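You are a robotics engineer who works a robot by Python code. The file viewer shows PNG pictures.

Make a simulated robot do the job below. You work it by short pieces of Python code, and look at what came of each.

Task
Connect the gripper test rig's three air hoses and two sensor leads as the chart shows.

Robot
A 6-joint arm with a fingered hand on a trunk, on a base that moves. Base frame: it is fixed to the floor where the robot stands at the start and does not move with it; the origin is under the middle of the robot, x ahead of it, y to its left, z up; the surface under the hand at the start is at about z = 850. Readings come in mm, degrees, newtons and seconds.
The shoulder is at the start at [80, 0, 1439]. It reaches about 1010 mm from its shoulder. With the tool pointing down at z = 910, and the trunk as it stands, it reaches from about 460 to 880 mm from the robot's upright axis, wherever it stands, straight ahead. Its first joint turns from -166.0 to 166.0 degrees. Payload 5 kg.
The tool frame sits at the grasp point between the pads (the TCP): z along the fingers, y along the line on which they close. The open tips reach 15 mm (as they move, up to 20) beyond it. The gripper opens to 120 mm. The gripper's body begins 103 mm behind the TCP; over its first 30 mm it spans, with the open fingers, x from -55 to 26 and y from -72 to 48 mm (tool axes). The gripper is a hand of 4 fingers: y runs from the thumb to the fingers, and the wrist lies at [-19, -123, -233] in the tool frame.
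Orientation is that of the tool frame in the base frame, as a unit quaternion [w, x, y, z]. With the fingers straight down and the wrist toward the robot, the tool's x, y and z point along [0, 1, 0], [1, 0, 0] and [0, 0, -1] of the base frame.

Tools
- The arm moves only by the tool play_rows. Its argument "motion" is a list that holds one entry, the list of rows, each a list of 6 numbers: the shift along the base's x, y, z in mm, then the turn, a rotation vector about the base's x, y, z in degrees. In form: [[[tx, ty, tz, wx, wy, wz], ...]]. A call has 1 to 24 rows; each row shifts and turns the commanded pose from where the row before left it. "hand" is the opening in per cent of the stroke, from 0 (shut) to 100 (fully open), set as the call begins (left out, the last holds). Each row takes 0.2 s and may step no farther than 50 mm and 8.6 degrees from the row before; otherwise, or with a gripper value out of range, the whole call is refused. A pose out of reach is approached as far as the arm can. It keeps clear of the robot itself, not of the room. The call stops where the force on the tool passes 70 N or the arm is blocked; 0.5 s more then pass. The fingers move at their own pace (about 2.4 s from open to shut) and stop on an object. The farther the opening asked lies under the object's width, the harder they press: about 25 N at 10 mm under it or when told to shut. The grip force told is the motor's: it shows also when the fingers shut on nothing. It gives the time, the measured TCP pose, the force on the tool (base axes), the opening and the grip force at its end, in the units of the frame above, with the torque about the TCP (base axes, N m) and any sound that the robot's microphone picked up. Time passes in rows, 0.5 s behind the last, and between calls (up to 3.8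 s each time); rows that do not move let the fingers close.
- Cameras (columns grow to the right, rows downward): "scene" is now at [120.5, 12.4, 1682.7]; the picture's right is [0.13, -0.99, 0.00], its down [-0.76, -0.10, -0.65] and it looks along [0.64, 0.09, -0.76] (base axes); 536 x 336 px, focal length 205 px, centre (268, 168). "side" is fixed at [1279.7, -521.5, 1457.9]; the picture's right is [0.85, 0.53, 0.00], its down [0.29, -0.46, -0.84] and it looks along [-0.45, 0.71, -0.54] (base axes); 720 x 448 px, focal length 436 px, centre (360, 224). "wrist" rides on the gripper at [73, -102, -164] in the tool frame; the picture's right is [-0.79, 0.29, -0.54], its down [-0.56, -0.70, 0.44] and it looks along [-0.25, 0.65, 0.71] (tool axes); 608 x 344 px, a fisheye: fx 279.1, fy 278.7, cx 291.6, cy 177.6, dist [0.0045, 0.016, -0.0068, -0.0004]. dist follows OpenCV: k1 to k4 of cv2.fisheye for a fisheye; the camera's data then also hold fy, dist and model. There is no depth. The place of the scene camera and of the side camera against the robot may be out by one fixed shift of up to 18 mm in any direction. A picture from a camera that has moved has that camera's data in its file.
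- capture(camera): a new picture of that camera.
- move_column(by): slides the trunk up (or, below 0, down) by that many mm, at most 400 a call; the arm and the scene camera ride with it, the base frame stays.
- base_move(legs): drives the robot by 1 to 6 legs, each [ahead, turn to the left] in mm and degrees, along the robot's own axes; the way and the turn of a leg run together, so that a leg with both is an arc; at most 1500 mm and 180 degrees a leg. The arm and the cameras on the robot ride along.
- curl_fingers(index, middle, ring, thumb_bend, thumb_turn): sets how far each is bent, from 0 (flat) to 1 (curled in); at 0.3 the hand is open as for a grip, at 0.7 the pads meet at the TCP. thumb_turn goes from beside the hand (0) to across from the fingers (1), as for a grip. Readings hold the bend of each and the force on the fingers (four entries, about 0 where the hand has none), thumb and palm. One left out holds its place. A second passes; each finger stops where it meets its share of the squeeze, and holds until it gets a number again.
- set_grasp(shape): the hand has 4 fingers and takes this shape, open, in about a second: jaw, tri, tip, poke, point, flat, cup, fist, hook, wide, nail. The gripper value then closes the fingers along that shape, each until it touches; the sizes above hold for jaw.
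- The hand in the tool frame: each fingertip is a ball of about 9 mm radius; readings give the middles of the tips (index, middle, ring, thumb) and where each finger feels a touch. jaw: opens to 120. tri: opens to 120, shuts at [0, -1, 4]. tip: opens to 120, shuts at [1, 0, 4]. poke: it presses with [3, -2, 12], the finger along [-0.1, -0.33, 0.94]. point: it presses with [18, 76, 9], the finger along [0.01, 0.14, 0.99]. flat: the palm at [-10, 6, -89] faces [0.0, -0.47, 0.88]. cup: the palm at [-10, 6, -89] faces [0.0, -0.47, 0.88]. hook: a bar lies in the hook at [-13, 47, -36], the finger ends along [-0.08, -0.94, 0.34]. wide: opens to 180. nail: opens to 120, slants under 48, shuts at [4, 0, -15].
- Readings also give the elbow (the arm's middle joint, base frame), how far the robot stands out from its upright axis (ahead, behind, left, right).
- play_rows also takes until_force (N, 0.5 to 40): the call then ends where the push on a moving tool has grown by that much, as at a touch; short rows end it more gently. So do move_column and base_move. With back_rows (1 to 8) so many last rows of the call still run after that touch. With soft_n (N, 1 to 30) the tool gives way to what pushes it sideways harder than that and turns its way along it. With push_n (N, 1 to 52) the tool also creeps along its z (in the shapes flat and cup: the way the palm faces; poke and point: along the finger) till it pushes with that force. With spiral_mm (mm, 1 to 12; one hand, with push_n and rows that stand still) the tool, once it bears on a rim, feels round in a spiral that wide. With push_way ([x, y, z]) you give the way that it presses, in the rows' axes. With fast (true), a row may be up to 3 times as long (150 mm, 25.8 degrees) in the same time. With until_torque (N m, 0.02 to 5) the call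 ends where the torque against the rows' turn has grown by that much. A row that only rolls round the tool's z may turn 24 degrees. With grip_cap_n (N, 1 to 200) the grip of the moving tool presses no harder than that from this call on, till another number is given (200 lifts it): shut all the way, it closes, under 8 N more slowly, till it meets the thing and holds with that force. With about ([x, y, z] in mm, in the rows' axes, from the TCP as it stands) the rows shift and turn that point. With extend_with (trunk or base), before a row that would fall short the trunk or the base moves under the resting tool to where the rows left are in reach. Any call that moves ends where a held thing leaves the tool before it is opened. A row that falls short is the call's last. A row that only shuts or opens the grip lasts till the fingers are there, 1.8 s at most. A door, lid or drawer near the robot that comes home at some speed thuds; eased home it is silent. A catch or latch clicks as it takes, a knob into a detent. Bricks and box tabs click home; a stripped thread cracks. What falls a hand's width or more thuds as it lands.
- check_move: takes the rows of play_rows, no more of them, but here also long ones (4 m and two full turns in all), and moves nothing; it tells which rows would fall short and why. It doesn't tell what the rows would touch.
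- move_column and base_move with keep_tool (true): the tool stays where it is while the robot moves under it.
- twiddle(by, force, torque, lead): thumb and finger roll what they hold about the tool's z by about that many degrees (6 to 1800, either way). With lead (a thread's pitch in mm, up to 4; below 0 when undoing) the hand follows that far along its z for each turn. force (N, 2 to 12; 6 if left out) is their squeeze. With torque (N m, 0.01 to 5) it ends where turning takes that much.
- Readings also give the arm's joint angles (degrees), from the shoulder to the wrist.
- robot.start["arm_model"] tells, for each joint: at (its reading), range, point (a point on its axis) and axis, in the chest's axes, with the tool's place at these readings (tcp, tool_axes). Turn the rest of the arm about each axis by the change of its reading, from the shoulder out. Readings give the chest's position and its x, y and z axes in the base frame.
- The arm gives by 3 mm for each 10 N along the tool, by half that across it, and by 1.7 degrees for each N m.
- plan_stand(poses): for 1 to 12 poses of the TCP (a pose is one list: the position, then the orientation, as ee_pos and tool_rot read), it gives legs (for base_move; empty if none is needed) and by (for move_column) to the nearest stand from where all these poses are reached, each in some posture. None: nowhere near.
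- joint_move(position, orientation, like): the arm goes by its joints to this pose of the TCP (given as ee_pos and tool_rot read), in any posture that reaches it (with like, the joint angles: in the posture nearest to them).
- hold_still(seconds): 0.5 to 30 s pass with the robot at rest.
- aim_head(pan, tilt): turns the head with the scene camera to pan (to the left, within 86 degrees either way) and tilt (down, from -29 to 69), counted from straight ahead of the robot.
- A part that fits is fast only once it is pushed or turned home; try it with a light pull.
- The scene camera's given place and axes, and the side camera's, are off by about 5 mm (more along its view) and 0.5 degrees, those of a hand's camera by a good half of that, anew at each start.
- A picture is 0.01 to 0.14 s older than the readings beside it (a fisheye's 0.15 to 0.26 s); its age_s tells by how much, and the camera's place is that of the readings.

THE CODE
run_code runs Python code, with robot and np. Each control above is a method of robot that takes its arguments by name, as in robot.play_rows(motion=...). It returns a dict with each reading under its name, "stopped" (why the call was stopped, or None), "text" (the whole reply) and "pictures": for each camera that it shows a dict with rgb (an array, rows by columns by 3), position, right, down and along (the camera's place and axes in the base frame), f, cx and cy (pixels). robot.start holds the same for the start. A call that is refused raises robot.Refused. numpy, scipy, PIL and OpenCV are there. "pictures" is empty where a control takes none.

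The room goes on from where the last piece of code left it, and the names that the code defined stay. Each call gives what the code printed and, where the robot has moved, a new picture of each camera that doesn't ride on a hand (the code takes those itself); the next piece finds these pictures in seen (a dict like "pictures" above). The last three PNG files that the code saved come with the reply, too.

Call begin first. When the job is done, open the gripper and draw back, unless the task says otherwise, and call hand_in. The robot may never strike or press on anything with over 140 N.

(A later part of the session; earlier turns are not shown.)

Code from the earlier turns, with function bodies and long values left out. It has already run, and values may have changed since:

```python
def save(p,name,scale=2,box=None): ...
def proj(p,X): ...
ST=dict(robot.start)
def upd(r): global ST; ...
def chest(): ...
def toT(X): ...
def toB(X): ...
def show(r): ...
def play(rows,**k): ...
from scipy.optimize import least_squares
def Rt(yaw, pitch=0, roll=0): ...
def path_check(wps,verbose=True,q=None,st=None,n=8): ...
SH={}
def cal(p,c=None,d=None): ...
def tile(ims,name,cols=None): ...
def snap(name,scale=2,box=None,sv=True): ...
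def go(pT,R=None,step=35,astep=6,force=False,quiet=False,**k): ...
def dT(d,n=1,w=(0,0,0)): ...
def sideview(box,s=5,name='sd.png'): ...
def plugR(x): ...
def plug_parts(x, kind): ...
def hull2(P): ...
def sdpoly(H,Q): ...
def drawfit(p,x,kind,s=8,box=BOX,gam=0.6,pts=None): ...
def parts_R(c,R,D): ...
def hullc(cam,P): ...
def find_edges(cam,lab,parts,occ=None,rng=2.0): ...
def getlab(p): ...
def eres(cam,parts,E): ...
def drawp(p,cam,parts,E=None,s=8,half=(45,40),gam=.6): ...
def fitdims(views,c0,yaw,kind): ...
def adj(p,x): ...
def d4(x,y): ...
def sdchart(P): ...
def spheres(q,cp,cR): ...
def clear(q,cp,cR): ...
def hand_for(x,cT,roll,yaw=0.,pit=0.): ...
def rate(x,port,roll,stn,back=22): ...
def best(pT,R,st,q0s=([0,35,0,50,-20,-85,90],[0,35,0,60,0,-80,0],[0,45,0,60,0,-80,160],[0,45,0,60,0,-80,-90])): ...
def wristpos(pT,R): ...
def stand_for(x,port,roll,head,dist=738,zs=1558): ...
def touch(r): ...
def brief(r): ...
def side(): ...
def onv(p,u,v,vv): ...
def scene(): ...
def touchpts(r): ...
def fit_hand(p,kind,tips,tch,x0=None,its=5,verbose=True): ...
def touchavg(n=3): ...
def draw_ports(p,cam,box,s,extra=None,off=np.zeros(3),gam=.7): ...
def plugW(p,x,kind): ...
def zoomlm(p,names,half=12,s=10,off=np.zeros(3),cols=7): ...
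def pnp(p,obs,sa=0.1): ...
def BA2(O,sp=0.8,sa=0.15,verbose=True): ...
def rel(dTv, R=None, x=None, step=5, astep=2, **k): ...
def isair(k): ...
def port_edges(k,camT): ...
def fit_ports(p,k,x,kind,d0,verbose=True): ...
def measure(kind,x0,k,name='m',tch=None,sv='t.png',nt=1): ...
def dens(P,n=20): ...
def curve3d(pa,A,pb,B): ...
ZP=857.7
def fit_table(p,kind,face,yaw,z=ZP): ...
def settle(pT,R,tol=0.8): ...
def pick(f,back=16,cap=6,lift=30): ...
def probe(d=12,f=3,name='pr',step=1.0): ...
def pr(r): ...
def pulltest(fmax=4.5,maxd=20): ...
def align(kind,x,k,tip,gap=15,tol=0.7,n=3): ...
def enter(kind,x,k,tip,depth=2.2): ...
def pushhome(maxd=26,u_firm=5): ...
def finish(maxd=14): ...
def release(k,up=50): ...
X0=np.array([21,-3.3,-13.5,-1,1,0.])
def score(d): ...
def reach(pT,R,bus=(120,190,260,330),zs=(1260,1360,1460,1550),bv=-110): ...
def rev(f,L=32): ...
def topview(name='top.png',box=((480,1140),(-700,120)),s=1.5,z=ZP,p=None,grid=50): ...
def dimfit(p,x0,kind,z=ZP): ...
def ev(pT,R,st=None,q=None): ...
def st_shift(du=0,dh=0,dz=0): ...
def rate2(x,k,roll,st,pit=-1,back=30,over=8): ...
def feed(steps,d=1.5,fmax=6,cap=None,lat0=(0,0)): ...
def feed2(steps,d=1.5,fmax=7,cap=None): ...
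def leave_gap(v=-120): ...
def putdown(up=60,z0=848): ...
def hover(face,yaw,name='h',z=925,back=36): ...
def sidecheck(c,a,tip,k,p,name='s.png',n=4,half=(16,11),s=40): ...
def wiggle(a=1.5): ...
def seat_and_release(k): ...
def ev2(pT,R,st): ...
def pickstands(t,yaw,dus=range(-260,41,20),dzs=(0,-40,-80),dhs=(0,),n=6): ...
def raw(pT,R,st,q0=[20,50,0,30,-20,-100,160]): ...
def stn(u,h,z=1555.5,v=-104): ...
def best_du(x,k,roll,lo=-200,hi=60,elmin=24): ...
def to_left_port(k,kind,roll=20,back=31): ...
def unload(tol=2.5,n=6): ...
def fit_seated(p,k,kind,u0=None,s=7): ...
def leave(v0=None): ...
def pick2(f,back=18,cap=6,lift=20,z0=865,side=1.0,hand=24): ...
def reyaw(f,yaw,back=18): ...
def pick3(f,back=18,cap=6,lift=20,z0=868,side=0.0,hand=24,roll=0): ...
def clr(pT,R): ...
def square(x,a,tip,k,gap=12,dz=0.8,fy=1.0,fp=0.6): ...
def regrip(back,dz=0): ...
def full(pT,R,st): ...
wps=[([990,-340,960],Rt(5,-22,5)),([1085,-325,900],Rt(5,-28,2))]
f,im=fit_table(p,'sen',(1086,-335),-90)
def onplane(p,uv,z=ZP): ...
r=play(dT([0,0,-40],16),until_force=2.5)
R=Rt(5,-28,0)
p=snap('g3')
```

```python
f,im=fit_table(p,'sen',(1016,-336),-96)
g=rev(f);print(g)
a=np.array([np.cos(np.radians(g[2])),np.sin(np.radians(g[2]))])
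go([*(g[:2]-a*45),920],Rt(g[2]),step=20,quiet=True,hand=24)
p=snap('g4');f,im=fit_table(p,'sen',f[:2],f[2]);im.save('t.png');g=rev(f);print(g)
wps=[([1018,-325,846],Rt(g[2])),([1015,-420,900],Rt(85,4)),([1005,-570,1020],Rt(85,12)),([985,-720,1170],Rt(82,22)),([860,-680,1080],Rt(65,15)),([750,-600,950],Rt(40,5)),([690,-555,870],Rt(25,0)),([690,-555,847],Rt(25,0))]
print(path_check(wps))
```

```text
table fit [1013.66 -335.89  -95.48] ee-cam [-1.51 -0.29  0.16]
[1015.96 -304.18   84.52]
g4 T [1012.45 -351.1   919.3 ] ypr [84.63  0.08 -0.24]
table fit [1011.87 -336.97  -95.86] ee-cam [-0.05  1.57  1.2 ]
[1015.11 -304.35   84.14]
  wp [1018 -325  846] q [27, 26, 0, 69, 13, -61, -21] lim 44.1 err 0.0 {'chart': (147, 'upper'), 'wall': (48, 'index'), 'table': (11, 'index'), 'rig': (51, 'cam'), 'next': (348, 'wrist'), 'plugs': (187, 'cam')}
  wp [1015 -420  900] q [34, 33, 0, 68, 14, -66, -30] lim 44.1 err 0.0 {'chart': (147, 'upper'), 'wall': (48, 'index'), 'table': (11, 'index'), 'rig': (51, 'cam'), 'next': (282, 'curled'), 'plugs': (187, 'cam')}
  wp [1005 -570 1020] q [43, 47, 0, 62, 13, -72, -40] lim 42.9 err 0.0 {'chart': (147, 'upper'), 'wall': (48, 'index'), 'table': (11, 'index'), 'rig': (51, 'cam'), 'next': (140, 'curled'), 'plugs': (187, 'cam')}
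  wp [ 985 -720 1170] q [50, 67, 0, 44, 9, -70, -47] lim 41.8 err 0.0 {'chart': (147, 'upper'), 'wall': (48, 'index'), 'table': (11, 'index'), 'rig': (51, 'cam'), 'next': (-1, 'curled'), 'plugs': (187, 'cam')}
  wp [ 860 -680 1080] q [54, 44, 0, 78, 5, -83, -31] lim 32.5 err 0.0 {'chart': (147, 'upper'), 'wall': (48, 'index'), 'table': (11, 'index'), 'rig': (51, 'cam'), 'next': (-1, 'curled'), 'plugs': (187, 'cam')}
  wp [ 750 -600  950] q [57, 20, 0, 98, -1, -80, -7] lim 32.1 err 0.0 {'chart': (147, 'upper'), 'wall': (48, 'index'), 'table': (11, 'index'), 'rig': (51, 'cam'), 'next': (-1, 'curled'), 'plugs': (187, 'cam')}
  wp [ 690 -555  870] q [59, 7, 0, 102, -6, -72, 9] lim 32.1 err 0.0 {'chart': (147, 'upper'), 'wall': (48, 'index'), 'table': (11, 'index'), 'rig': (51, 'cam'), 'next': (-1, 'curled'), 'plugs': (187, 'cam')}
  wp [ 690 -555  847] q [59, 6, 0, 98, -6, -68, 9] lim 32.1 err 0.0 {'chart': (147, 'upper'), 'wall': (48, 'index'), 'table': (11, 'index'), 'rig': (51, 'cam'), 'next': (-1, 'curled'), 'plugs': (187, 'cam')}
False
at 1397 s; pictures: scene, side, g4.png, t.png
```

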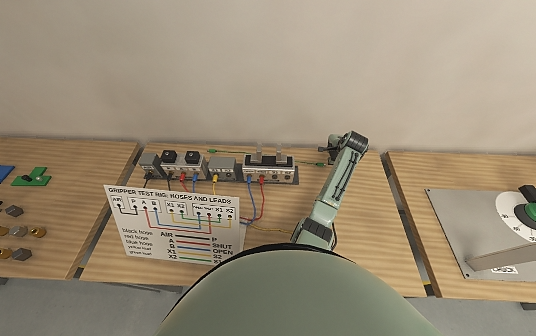

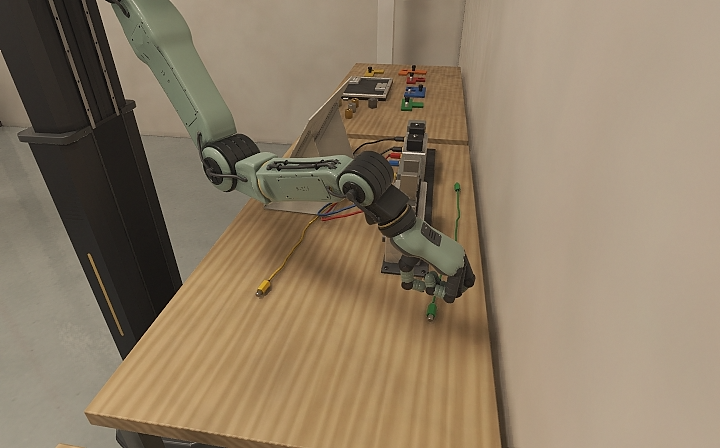

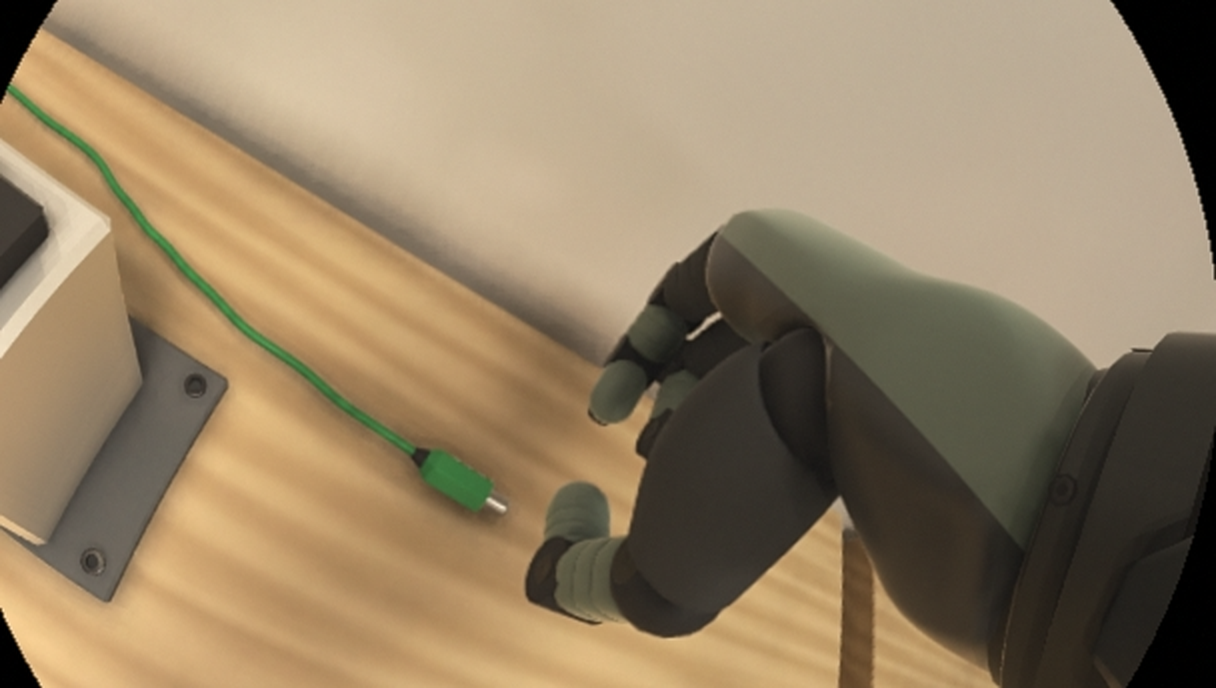

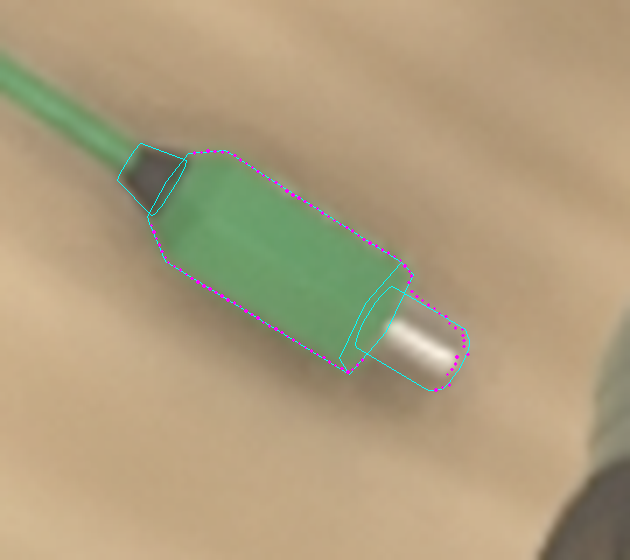

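```python
ims=pick(g,back=17,cap=7,lift=14);tile(ims,'t.png',3)
if 8<ST['grip_width']<16:
    go([1015,-420,900],Rt(85,4),step=10,quiet=True);brief(ST)
    go([1008,-570,1020],Rt(85,12),step=12,quiet=True);brief(ST)
    p=snap('g5')
```

```text
stop: stopped in row 10: the force on the tool changed by as much as was asked; the commanded pose now lies on the row's line, as far along as the tool got | T [1015.07 -324.55  843.4 ] F [-0.42 -1.02  2.3 ] tq [ 0.03 -0.03  0.04] w 28.6 0.1 q [26.9, 25.9, 0.0, 69.9, 13.0, -60.9, -21.4] t 1403.3
   > touch: [[7.8, 18.3, -5.8], -, -, -]
   > joints allow a turn about the tool's z of: [100.0, -60.0]
   > stopped in row 10: the force on the tool changed by as much as was asked; the commanded pose now lies on the row's line, as far along as the tool got
pk0 T [1014.29 -324.76  844.49] ypr [84.23 -0.24 -0.01]
1407.0 w 11.9 6.6 I [5.8, 14.9, -15.5] T [2.9, -18.6, -16.6] ['touch: [[5.6, 8.5, -12.9], -, -, [3.2, -10.4, -13.8]]'] 7.6 5.9 None
pk1 T [1014.51 -324.6   844.12] ypr [84.17 -0.24  0.03]
1408.5 w 11.2 7.1 I [5.8, 14.9, -15.5] T [3.5, -17.9, -16.0] ['touch: [[4.6, 7.5, -13.1], -, -, [3.2, -11.0, -12.8]]'] 5.4 4.8 None
pk2 T [1014.28 -325.23  856.82] ypr [84.09 -0.28  0.06]
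1411.6 w 11.2 7.4 I [5.8, 14.9, -15.5] T [3.6, -18.0, -16.3] ['touch: [[4.7, 6.9, -12.9], -, -, [3.8, -11.4, -13.3]]'] 5.4 4.8 None
1415.3 w 11.9 7.2 I [5.2, 12.3, -15.1] T [2.3, -19.2, -15.9] ['touch: [[4.5, 6.7, -15.4], -, -, [2.4, -10.4, -13.6]]'] 5.4 4.9 None
g5 T [1007.   -569.69 1019.71] ypr [84.99 12.05  0.41]
at 1416 s; pictures: scene, side, t.png, g5.png
```

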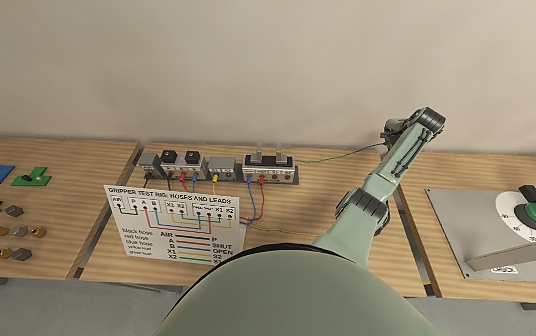

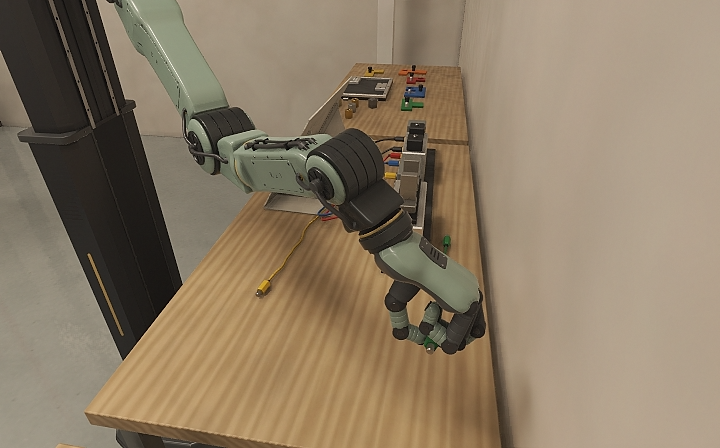

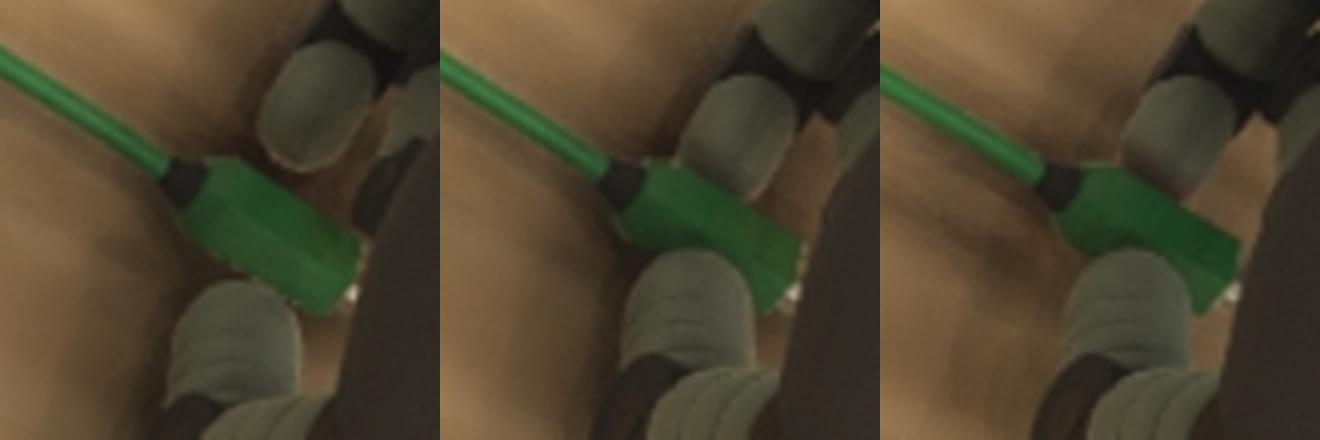

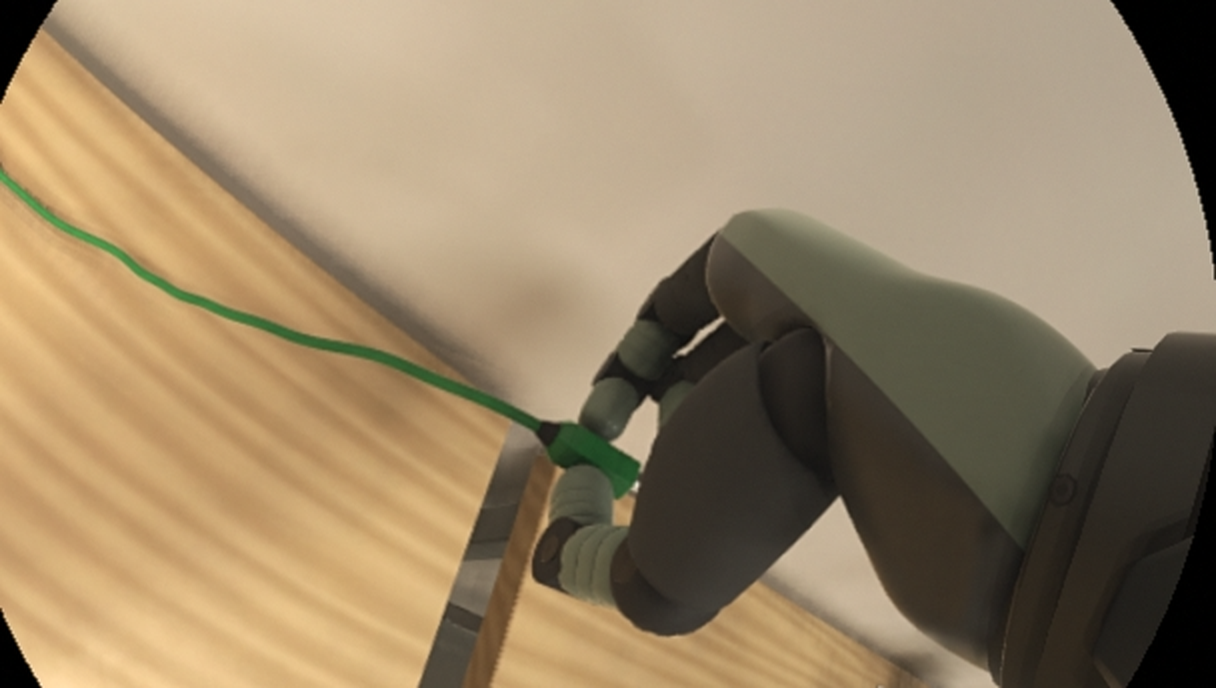

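```python
def greens(box=None,z=ZP,col='green'):
    sd=side();im=sd['rgb'].astype(float);R_,G_,B_=im[...,0],im[...,1],im[...,2]
    m=((G_>R_*1.25)&(G_>B_*1.25)&(G_>45)) if col=='green' else ((R_>150)&(G_>110)&(B_<G_*0.42))
    m[:150]=0
    import cv2
    m2=cv2.erode(m.astype(np.uint8),np.ones((4,4),np.uint8));n,l,s_,c_=cv2.connectedComponentsWithStats(m2)
    return [(c_[i].round(1)-.5,onplane(sd,c_[i]-.5,z).round(),int(s_[i,4])) for i in range(1,n)]
print(greens())
go([992,-700,1150],Rt(83,24),step=12,quiet=True);brief(ST)
print(greens());p=snap('g6')
```

```text
[(array([446.4, 240. ]), array([1047.,  -74.]), 13), (array([426.7, 340.9]), array([1012., -408.]), 5)]
1419.4 w 11.3 6.8 I [5.2, 12.3, -15.1] T [2.9, -18.2, -16.1] ['touch: [[5.1, 7.3, -12.9], -, -, [2.6, -10.9, -13.1]]'] 6.1 5.3 None
[(array([423.4, 341.1]), array([1006., -410.]), 116)]
g6 T [ 993.24 -698.75 1148.78] ypr [83.23 23.85 -0.46]
at 1420 s; pictures: scene, side, g6.png
```

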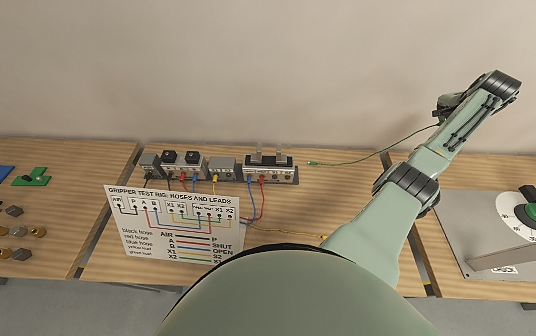

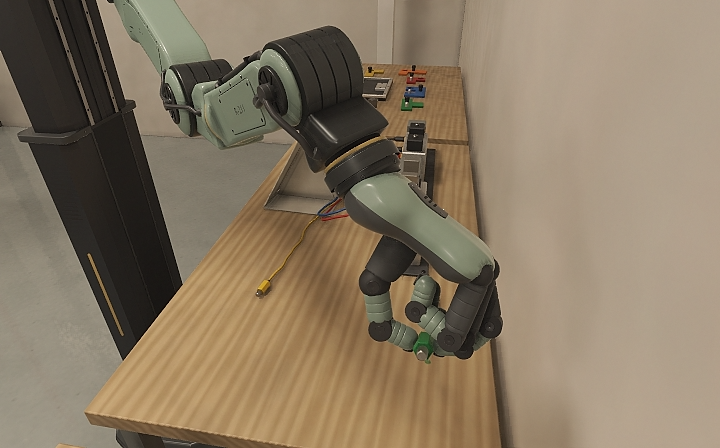

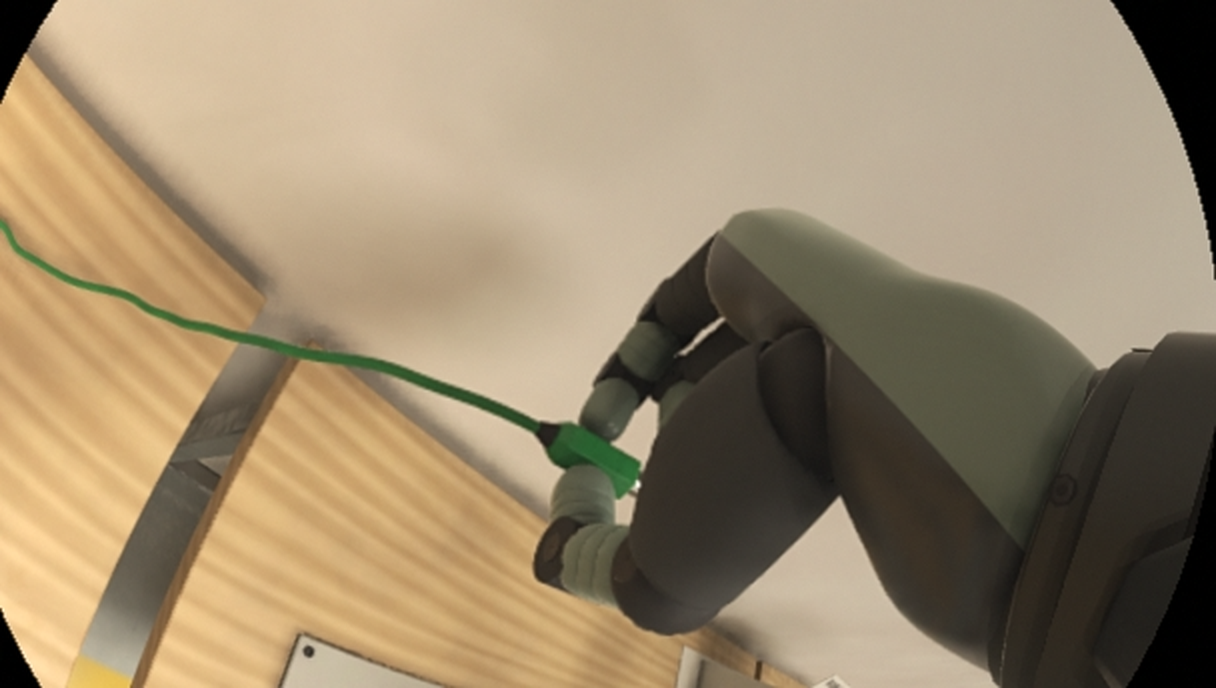

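```python
sc=scene();print(onplane(sc,(313,163)))
wps=[([880,-680,1090],Rt(68,18)),([770,-610,975],Rt(48,8)),([680,-555,880],Rt(32,0)),([665,-548,860],Rt(30,0))]
if path_check(wps):
    for w in wps: go(*w,step=12,astep=3,quiet=True);brief(ST)
topview('top.png',box=((480,1140),(-720,0)),s=1.5)
```

```text
[1024.72 -297.43]
  wp [ 880 -680 1090] q [53, 45, 0, 77, 4, -81, -34] lim 33.6 err 0.0 {'chart': (285, 'upper'), 'wall': (83, 'index'), 'table': (251, 'index'), 'rig': (352, 'upper'), 'next': (22, 'curled'), 'plugs': (410, 'upper')}
  wp [ 770 -610  975] q [56, 24, 0, 96, 1, -82, -15] lim 32.1 err 0.0 {'chart': (242, 'upper'), 'wall': (83, 'index'), 'table': (139, 'index'), 'rig': (338, 'cam'), 'next': (22, 'curled'), 'plugs': (376, 'upper')}
  wp [ 680 -555  880] q [62, 6, 0, 104, 1, -74, -1] lim 32.1 err 0.0 {'chart': (199, 'upper'), 'wall': (83, 'index'), 'table': (45, 'index'), 'rig': (313, 'cam'), 'next': (22, 'curled'), 'plugs': (376, 'upper')}
  wp [ 665 -548  860] q [62, 4, 0, 104, 0, -71, 0] lim 32.1 err 0.0 {'chart': (194, 'upper'), 'wall': (83, 'index'), 'table': (26, 'index'), 'rig': (311, 'cam'), 'next': (22, 'curled'), 'plugs': (376, 'upper')}
1422.6 w 11.3 7.5 I [5.2, 12.3, -15.1] T [2.9, -18.2, -16.1] ['touch: [[4.7, 7.2, -14.9], -, -, [2.8, -10.9, -13.4]]'] 6.0 5.4 None
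1426.1 w 10.8 6.9 I [4.3, 14.0, -13.6] T [4.0, -17.1, -16.7] ['touch: [[5.6, 7.2, -13.0], -, -, [4.3, -9.5, -12.9]]'] 5.4 4.8 None
1428.9 w 10.7 7.1 I [5.7, 13.3, -14.7] T [3.6, -18.3, -15.3] ['touch: [[5.3, 5.7, -14.7], -, -, [3.1, -11.2, -12.1]]'] 5.9 5.6 None
1430.0 w 10.7 6.9 I [5.7, 13.3, -14.7] T [3.6, -18.3, -15.3] ['touch: [[6.6, 5.4, -14.3], -, -, [2.7, -10.8, -13.5]]'] 5.8 5.7 None
at 1430 s; pictures: scene, side, top.png
```

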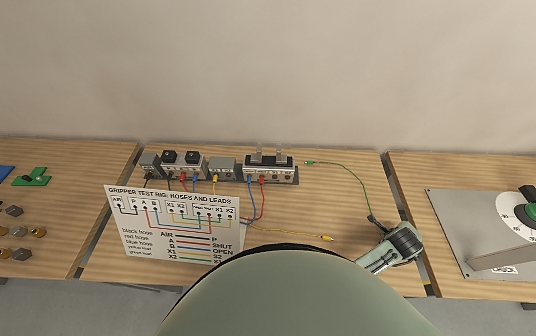

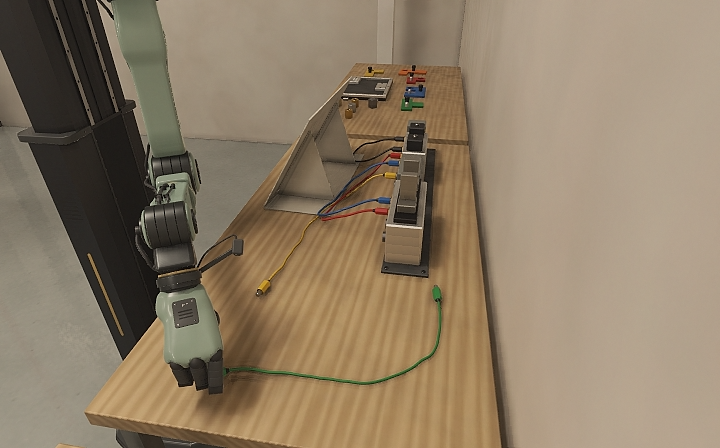

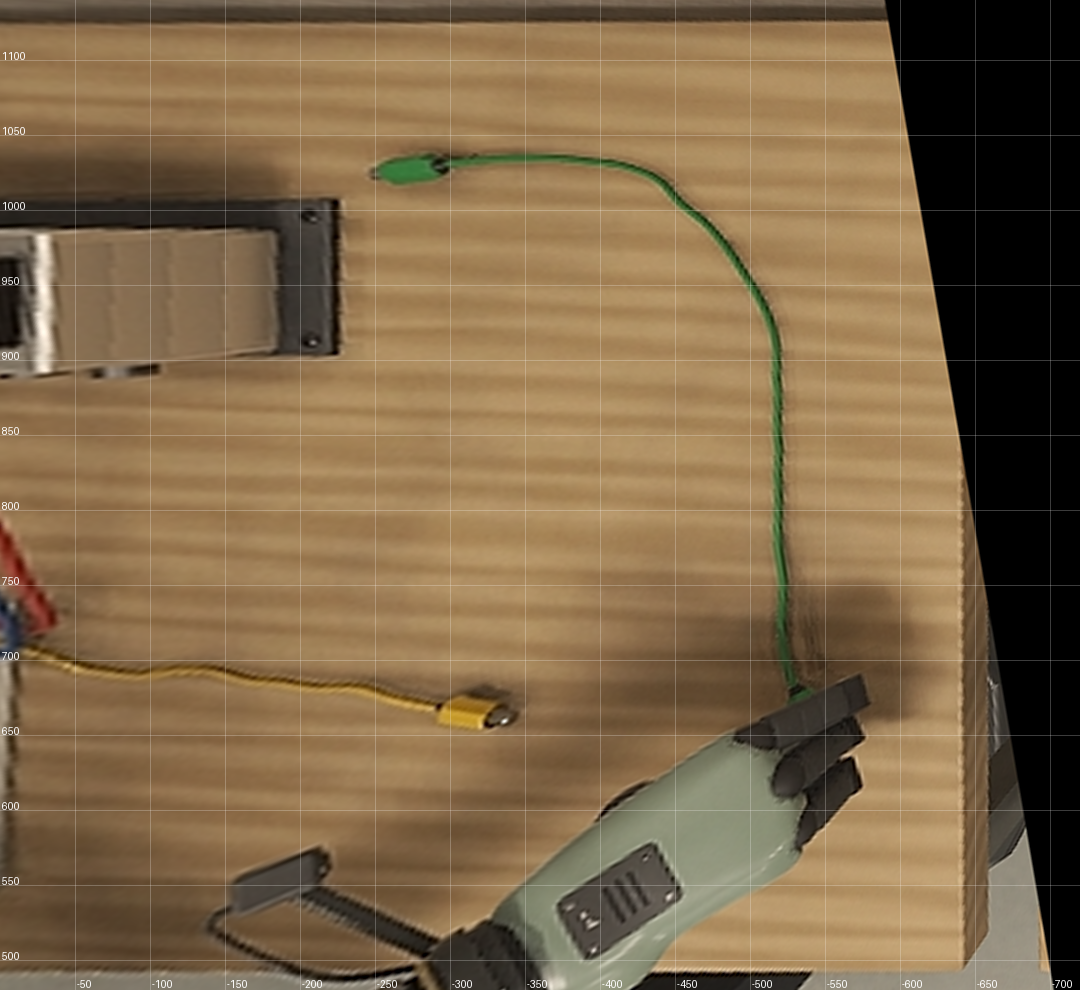

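```python
go([745,-570,860],Rt(55,0),step=8,astep=3,quiet=True);brief(ST)
putdown(up=60,z0=847)
go([900,-430,950],Rt(80),step=25,quiet=True)
p=hover((1025,-257),95,'g7',z=920,back=42);save(p,'g7.png')
f,im=fit_table(p,'sen',(1025,-257),97);im.save('t.png')
```

```text
1432.5 w 10.5 7.4 I [5.7, 13.3, -14.7] T [3.6, -18.3, -15.3] ['touch: [[4.8, 6.5, -13.4], -, -, [3.3, -9.3, -13.3]]'] 6.0 5.7 None
u 744.5 F [ 0.54 -0.01  1.1 ] w 10.6 6.9 ff [6.3, 0.0, 0.0, 0.1, 6.2, 0.0] ['touch: [[5.1, 5.9, -14.1], -, -, [1.9, -9.7, -13.1]]']
stop: None | T [ 743.54 -571.11  905.2 ] F [ 0.36 -0.69  0.3 ] tq [ 0.02 -0.02 -0.01] w 29.9 0.1 q [61.7, 16.4, 0.0, 95.0, 14.6, -77.5, -22.9] t 1437.8
   > joints allow a turn about the tool's z of: [130.0, -110.0]
g7 T [1029.56 -301.38  920.95] ypr [94.98  0.18 -0.14]
table fit [1023.45 -256.98  102.5 ] ee-cam [-0.21  1.11 -0.65]
at 1443 s; pictures: scene, side, g7.png, t.png
```

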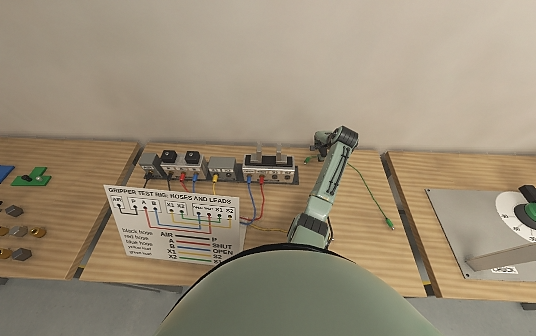

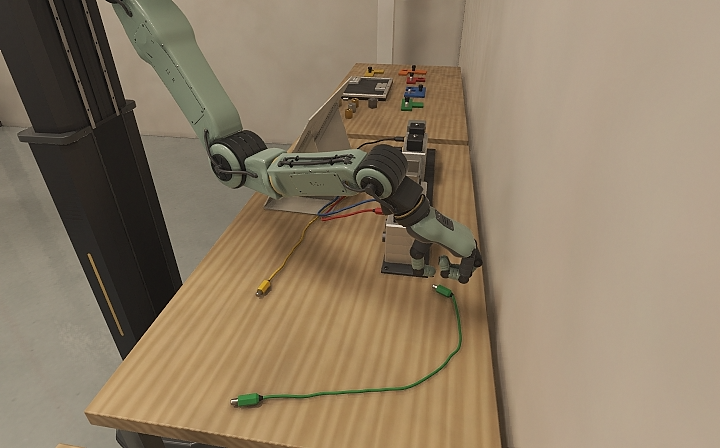

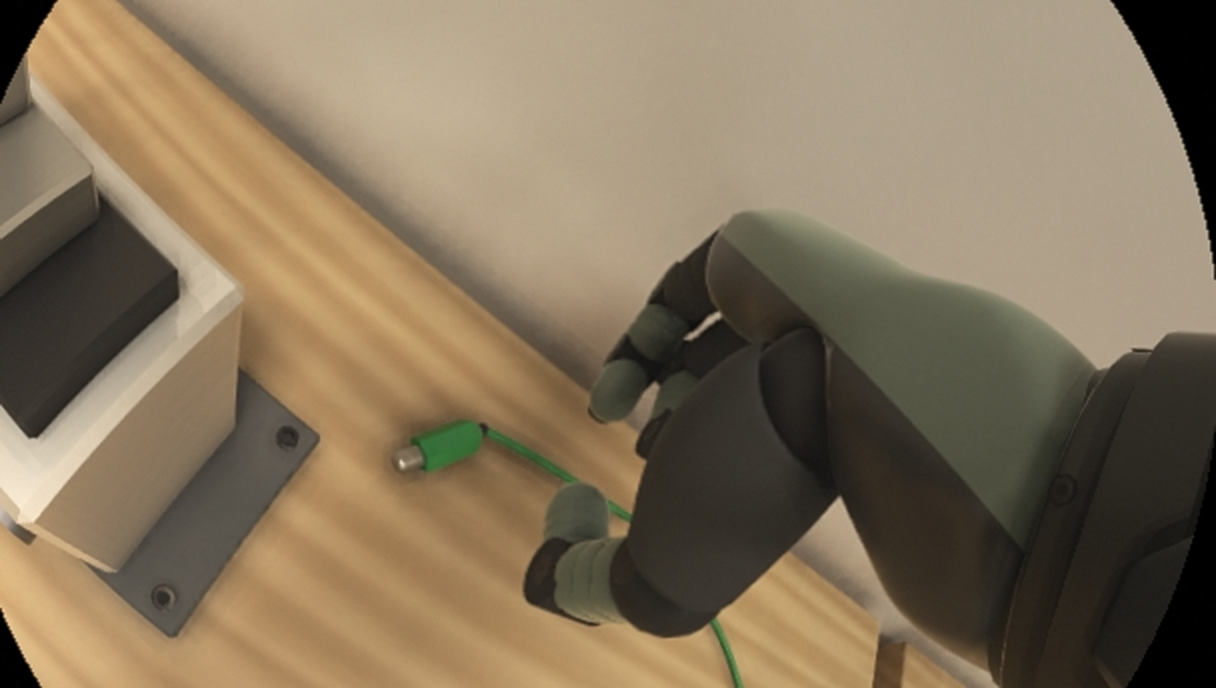

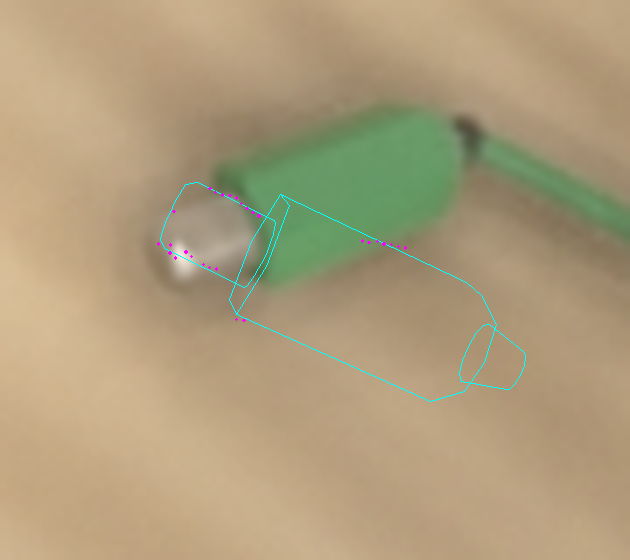

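```python
A=onplane(p,(420/2,455/2));B=onplane(p,(483/2,429/2));print(A,B,np.degrees(np.arctan2(*(A-B)[::-1])))
f,im=fit_table(p,'sen',A,np.degrees(np.arctan2(*(A-B)[::-1])))
a=np.array([np.cos(np.radians(f[2])),np.sin(np.radians(f[2]))])
print(path_check([([*(f[:2]-a*36),915],Rt(f[2])),([*(f[:2]-a*22),845],Rt(f[2]))]))
p=hover(f[:2],f[2],'g8',z=905,back=34);save(p,'g8.png')
f,im=fit_table(p,'sen',f[:2],f[2]);im.save('t.png')
```

```text
[1025.11 -254.29] [1056.04 -272.09] 150.08233117958906
table fit [1025.03 -253.53  149.17] ee-cam [-0.21  1.11 -0.65]
  wp [1056. -271.  915.] q [27, 54, 0, 30, 37, -81, -89] lim 27.5 err 0.0 {'chart': (152, 'upper'), 'wall': (5, 'curled'), 'table': (81, 'index'), 'rig': (82, 'index'), 'next': (315, 'wrist'), 'plugs': (231, 'cam')}
  wp [1044. -264.  845.] q [27, 61, 0, 2, 41, -65, -102] lim 0.0 err 9.1 {'chart': (152, 'upper'), 'wall': (5, 'curled'), 'table': (14, 'index'), 'rig': (54, 'index'), 'next': (315, 'wrist'), 'plugs': (203, 'index')}
False
g8 T [1054.38 -269.6   902.99] ypr [149.53  -0.05   0.24]
table fit [1024.94 -254.02  149.85] ee-cam [-0.71  1.15  0.11]
at 1446 s; pictures: scene, side, g8.png, t.png
```

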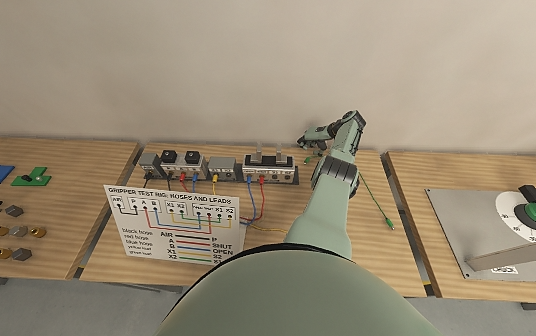

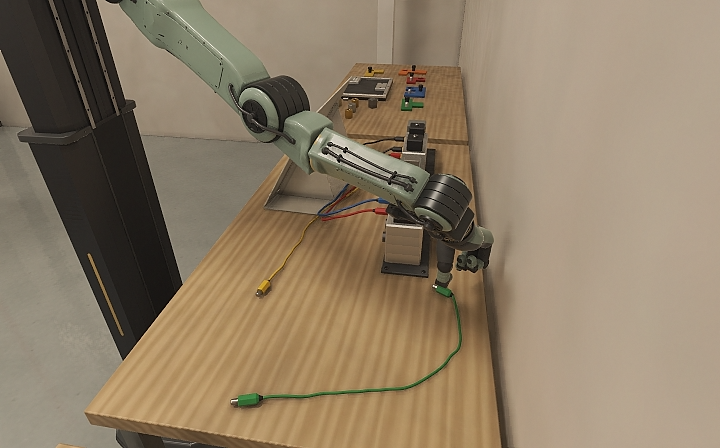

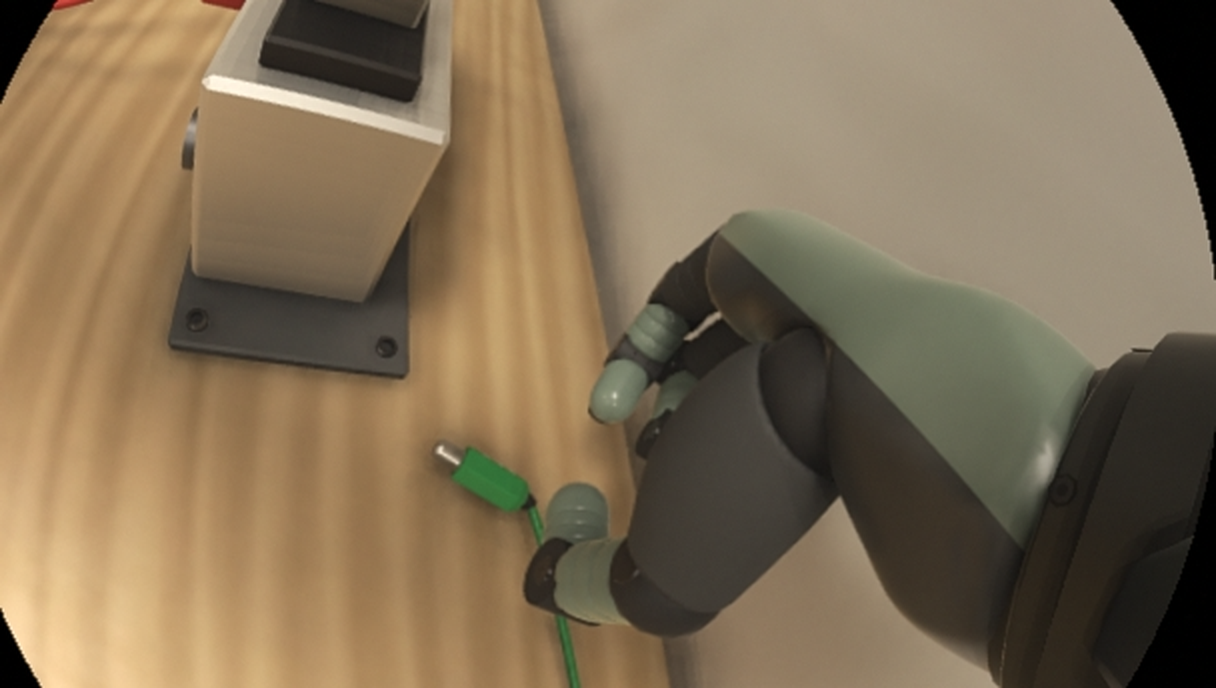

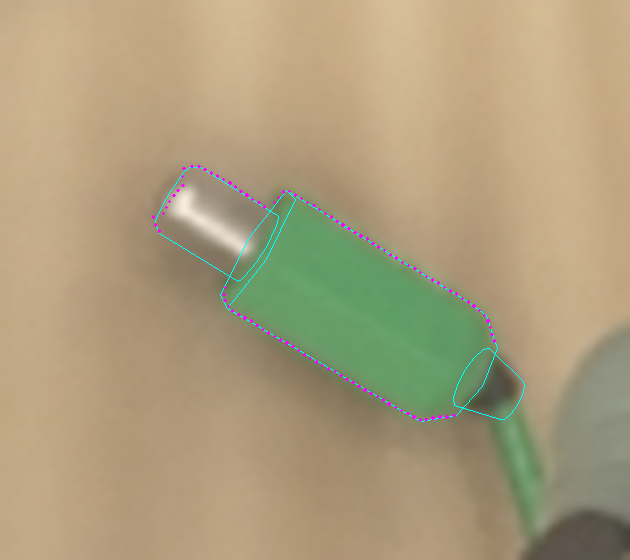

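```python
go([1044,-266,905],Rt(143),step=8,quiet=True)
g=reyaw(f,143);a=np.array([np.cos(np.radians(g[2])),np.sin(np.radians(g[2]))]);t=g[:2]-a*22.6
for dz in (-60,-90,-120): print(dz,full([*t,844],Rt(143),st_shift(0,0,dz)))
r=upd(robot.move_column(by=-90,keep_tool=True));show(r)
p=snap('g9',sv=False);f,im=fit_table(p,'sen',f[:2],f[2])
ims=pick2(reyaw(f,144),back=19.5,cap=6,lift=14,z0=870,side=-1.0);tile(ims,'t.png',3)
p=SH['pk2'];x,i1=fit_hand(p,'sen',ST['fingertips'],touchpts(ST),X0);i1.save('t2.png')
```

```text
-60 {'lim': 32, 'q': [27, 46, 0, 44, 36, -83, -80], 'chart': (164, 'upper'), 'wall': (16, 'curled'), 'table': (10, 'thumb'), 'rig': (68, 'index')}
-90 {'lim': 28, 'q': [27, 45, 0, 50, 36, -87, -77], 'chart': (160, 'upper'), 'wall': (16, 'curled'), 'table': (9, 'thumb'), 'rig': (68, 'index')}
-120 {'lim': 24, 'q': [27, 45, 0, 55, 36, -91, -74], 'chart': (157, 'upper'), 'wall': (16, 'curled'), 'table': (9, 'thumb'), 'rig': (68, 'index')}
stop: None | T [1042.11 -264.75  904.5 ] F [ 0.25  0.33 -0.1 ] tq [ 0.01 -0.02  0.04] w 29.9 0.1 q [26.9, 45.6, 0.0, 59.6, 36.1, -94.7, -70.8] t 1448.8
g9 T [1042.83 -265.28  904.43] ypr [142.94  -0.19  -0.06]
table fit [1024.43 -253.21  149.63] ee-cam [-0.63  0.49 -0.13]
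stop: stopped in row 10: the force on the tool changed by as much as was asked; the commanded pose now lies on the row's line, as far along as the tool got | T [1043.22 -263.37  844.  ] F [0.21 0.24 2.8 ] tq [ 0.04  0.04 -0.01] w 29.1 0.1 q [26.8, 45.5, 0.0, 49.5, 36.6, -87.1, -78.1] t 1454.8
   > touch: [[8.0, 19.0, -5.2], -, -, -]
   > joints allow a turn about the tool's z of: [170.0, -10.0]
   > stopped in row 10: the force on the tool changed by as much as was asked; the commanded pose now lies on the row's line, as far along as the tool got
pk0 T [1045.05 -262.92  844.77] ypr [144.34   0.13  -0.41]
1457.8 w 13.2 6.2 I [4.6, 13.5, -15.1] T [2.8, -17.7, -17.0] ['touch: [[5.3, 7.9, -12.9], -, -, [4.4, -10.9, -13.8]]'] 5.7 4.8 None
pk1 T [1044.9  -262.51  842.49] ypr [144.4    0.18  -0.32]
1459.4 w 11.5 6.1 I [5.1, 14.1, -14.1] T [3.2, -18.4, -15.7] ['touch: [[3.8, 8.1, -12.8], -, -, [3.7, -10.2, -13.7]]'] 4.8 4.4 None
pk2 T [1045.23 -264.26  855.16] ypr [144.38   0.15  -0.22]
  fit 71.3 [ 19.37   1.09  -6.13   3.36 -12.75 -13.97]
  fit 69.9 [ 20.42  -3.97 -13.54 -10.21   7.51   3.32]
  fit 69.8 [ 20.42  -3.97 -13.55 -10.23   7.52   3.32]
  tip [31.06  1.77 -3.48] touch mid [  3.95  -1.   -13.  ]
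at 1460 s; pictures: scene, side, t.png, t2.png
```

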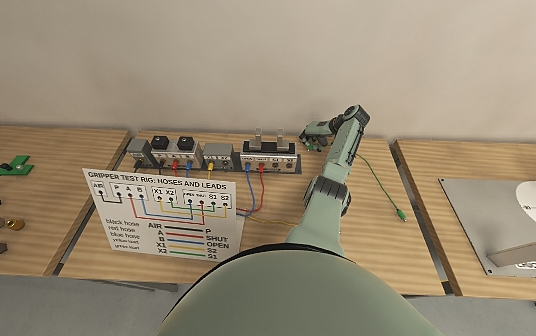

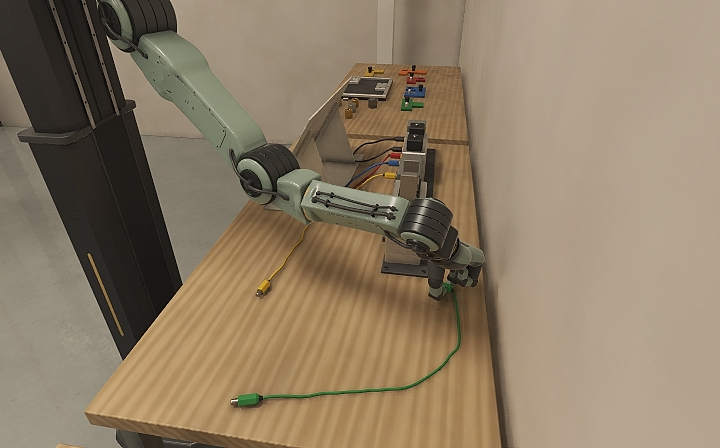

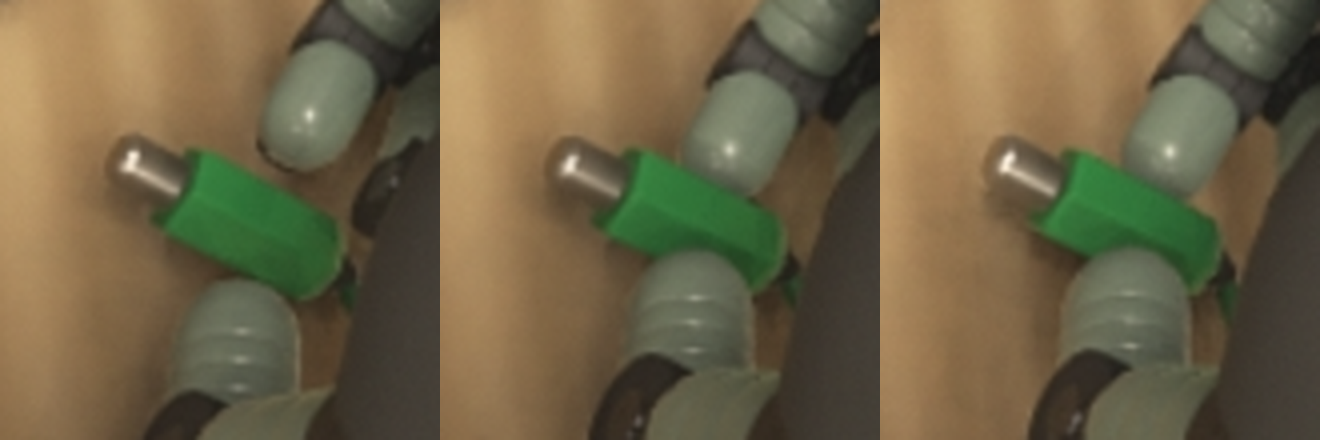

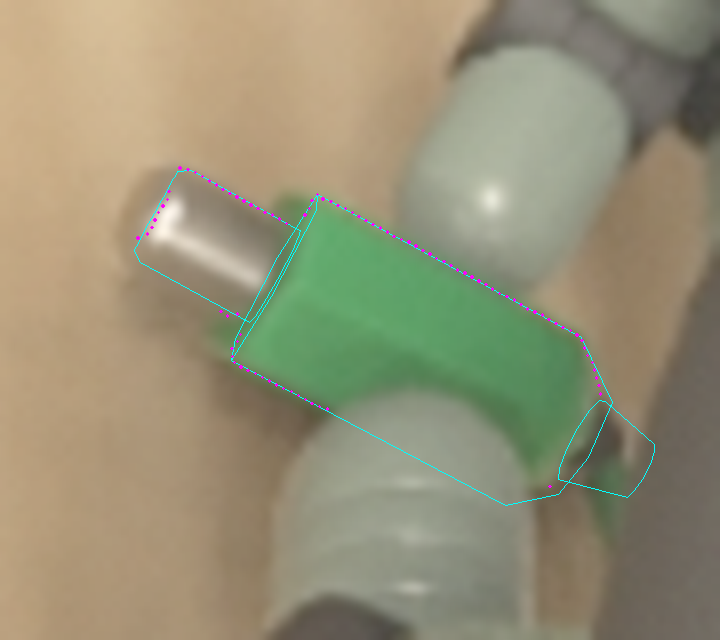

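```python
x,i1=fit_hand(p,'sen',ST['fingertips'],touchpts(ST),np.array([24,-3.3,-13.5,-3,1,0]))
wps=[([1000,-290,885],Rt(115)),([920,-300,905],Rt(90)),([850,-280,925],Rt(75,0,3))]
if path_check(wps):
    for w in wps: go(*w,step=12,astep=4,quiet=True);brief(ST)
    r=upd(robot.move_column(by=220,keep_tool=True));show(r);print(toT(chest()[0]))
    p=snap('g10',sv=False);x,i1=fit_hand(p,'sen',ST['fingertips'],touchpts(ST),x);i1.save('t2.png')
    for roll in (15,20,24): print(roll,best_du(np.r_[x[:4],1,0],'X2',roll,elmin=31))
```

```text
fit 79.5 [ 22.59  -2.97 -11.39  -4.41  -2.31   3.65]
  fit 79.3 [ 22.59  -2.96 -11.37  -4.36  -2.37   3.67]
  fit 77.1 [ 22.51  -2.53 -11.19  -4.41  -2.9   -7.79]
  tip [ 34.55  -3.89 -10.9 ] touch mid [  3.95  -1.   -13.  ]
  wp [1000 -290  885] q [29, 31, 0, 82, 28, -89, -46] lim 25.6 err 0.0 {'chart': (152, 'upper'), 'wall': (21, 'curled'), 'table': (25, 'thumb'), 'rig': (65, 'index'), 'next': (327, 'wrist'), 'plugs': (216, 'index')}
  wp [ 920 -300  905] q [30, 19, 0, 107, 16, -92, -22] lim 22.8 err 0.0 {'chart': (135, 'upper'), 'wall': (21, 'curled'), 'table': (25, 'thumb'), 'rig': (65, 'index'), 'next': (327, 'wrist'), 'plugs': (210, 'cam')}
  wp [ 850 -280  925] q [28, 12, 0, 123, 6, -101, -8] lim 13.9 err 0.0 {'chart': (123, 'upper'), 'wall': (21, 'curled'), 'table': (25, 'thumb'), 'rig': (65, 'index'), 'next': (327, 'wrist'), 'plugs': (208, 'cam')}
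1461.9 w 11.5 6.2 I [5.1, 14.1, -14.1] T [3.2, -18.4, -15.7] ['touch: [[3.8, 8.1, -13.0], -, -, [4.2, -9.6, -13.2]]'] 4.8 4.4 None
1463.8 w 11.5 6.2 I [5.1, 14.1, -14.1] T [3.2, -18.4, -15.7] ['touch: [[4.3, 8.1, -13.5], -, -, [4.0, -9.1, -13.2]]'] 4.8 4.5 None
1465.7 w 11.3 6.0 I [5.1, 14.1, -14.1] T [3.2, -18.4, -15.7] ['touch: [[4.4, 7.4, -12.1], -, -, [4.3, -9.5, -13.2]]'] 4.8 4.3 None
stop: None | T [ 850.22 -281.17  922.6 ] F [-0.2  0.3 -0.4] tq [-0.   -0.01  0.04] w 11.9 6.2 q [27.8, 1.5, 0.0, 96.7, 6.2, -64.9, -11.3] t 1469.3
   > touch: [[4.4, 7.5, -13.5], -, -, [3.7, -10.6, -12.9]]
   > out of reach, approached as far as the arm can: row 1
[ 307.09 -106.31 1558.4 ]
g10 T [ 849.4  -280.92  923.83] ypr [74.82  0.15  3.17]
  fit 67.7 [ 22.89  -2.31 -10.37  -1.34  -4.65   1.07]
  fit 67.7 [ 22.89  -2.29 -10.33  -1.29  -4.72   1.  ]
  fit 67.3 [ 22.96  -2.36 -10.92  -1.92  -4.15  -6.15]
  tip [34.85 -2.59 -9.39] touch mid [  3.85  -1.7  -13.85]
15 (-80, {'chart': 9, 'chart_seat': 29, 'el': (49, 37, 32), 'lim': 21, 'rig': 4})
20 (-92, {'chart': 11, 'chart_seat': 31, 'el': (50, 37, 33), 'lim': 23, 'rig': 3})
24 (-100, {'chart': 12, 'chart_seat': 32, 'el': (50, 38, 33), 'lim': 25, 'rig': 3})
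at 1470 s; pictures: scene, side, t2.png
```

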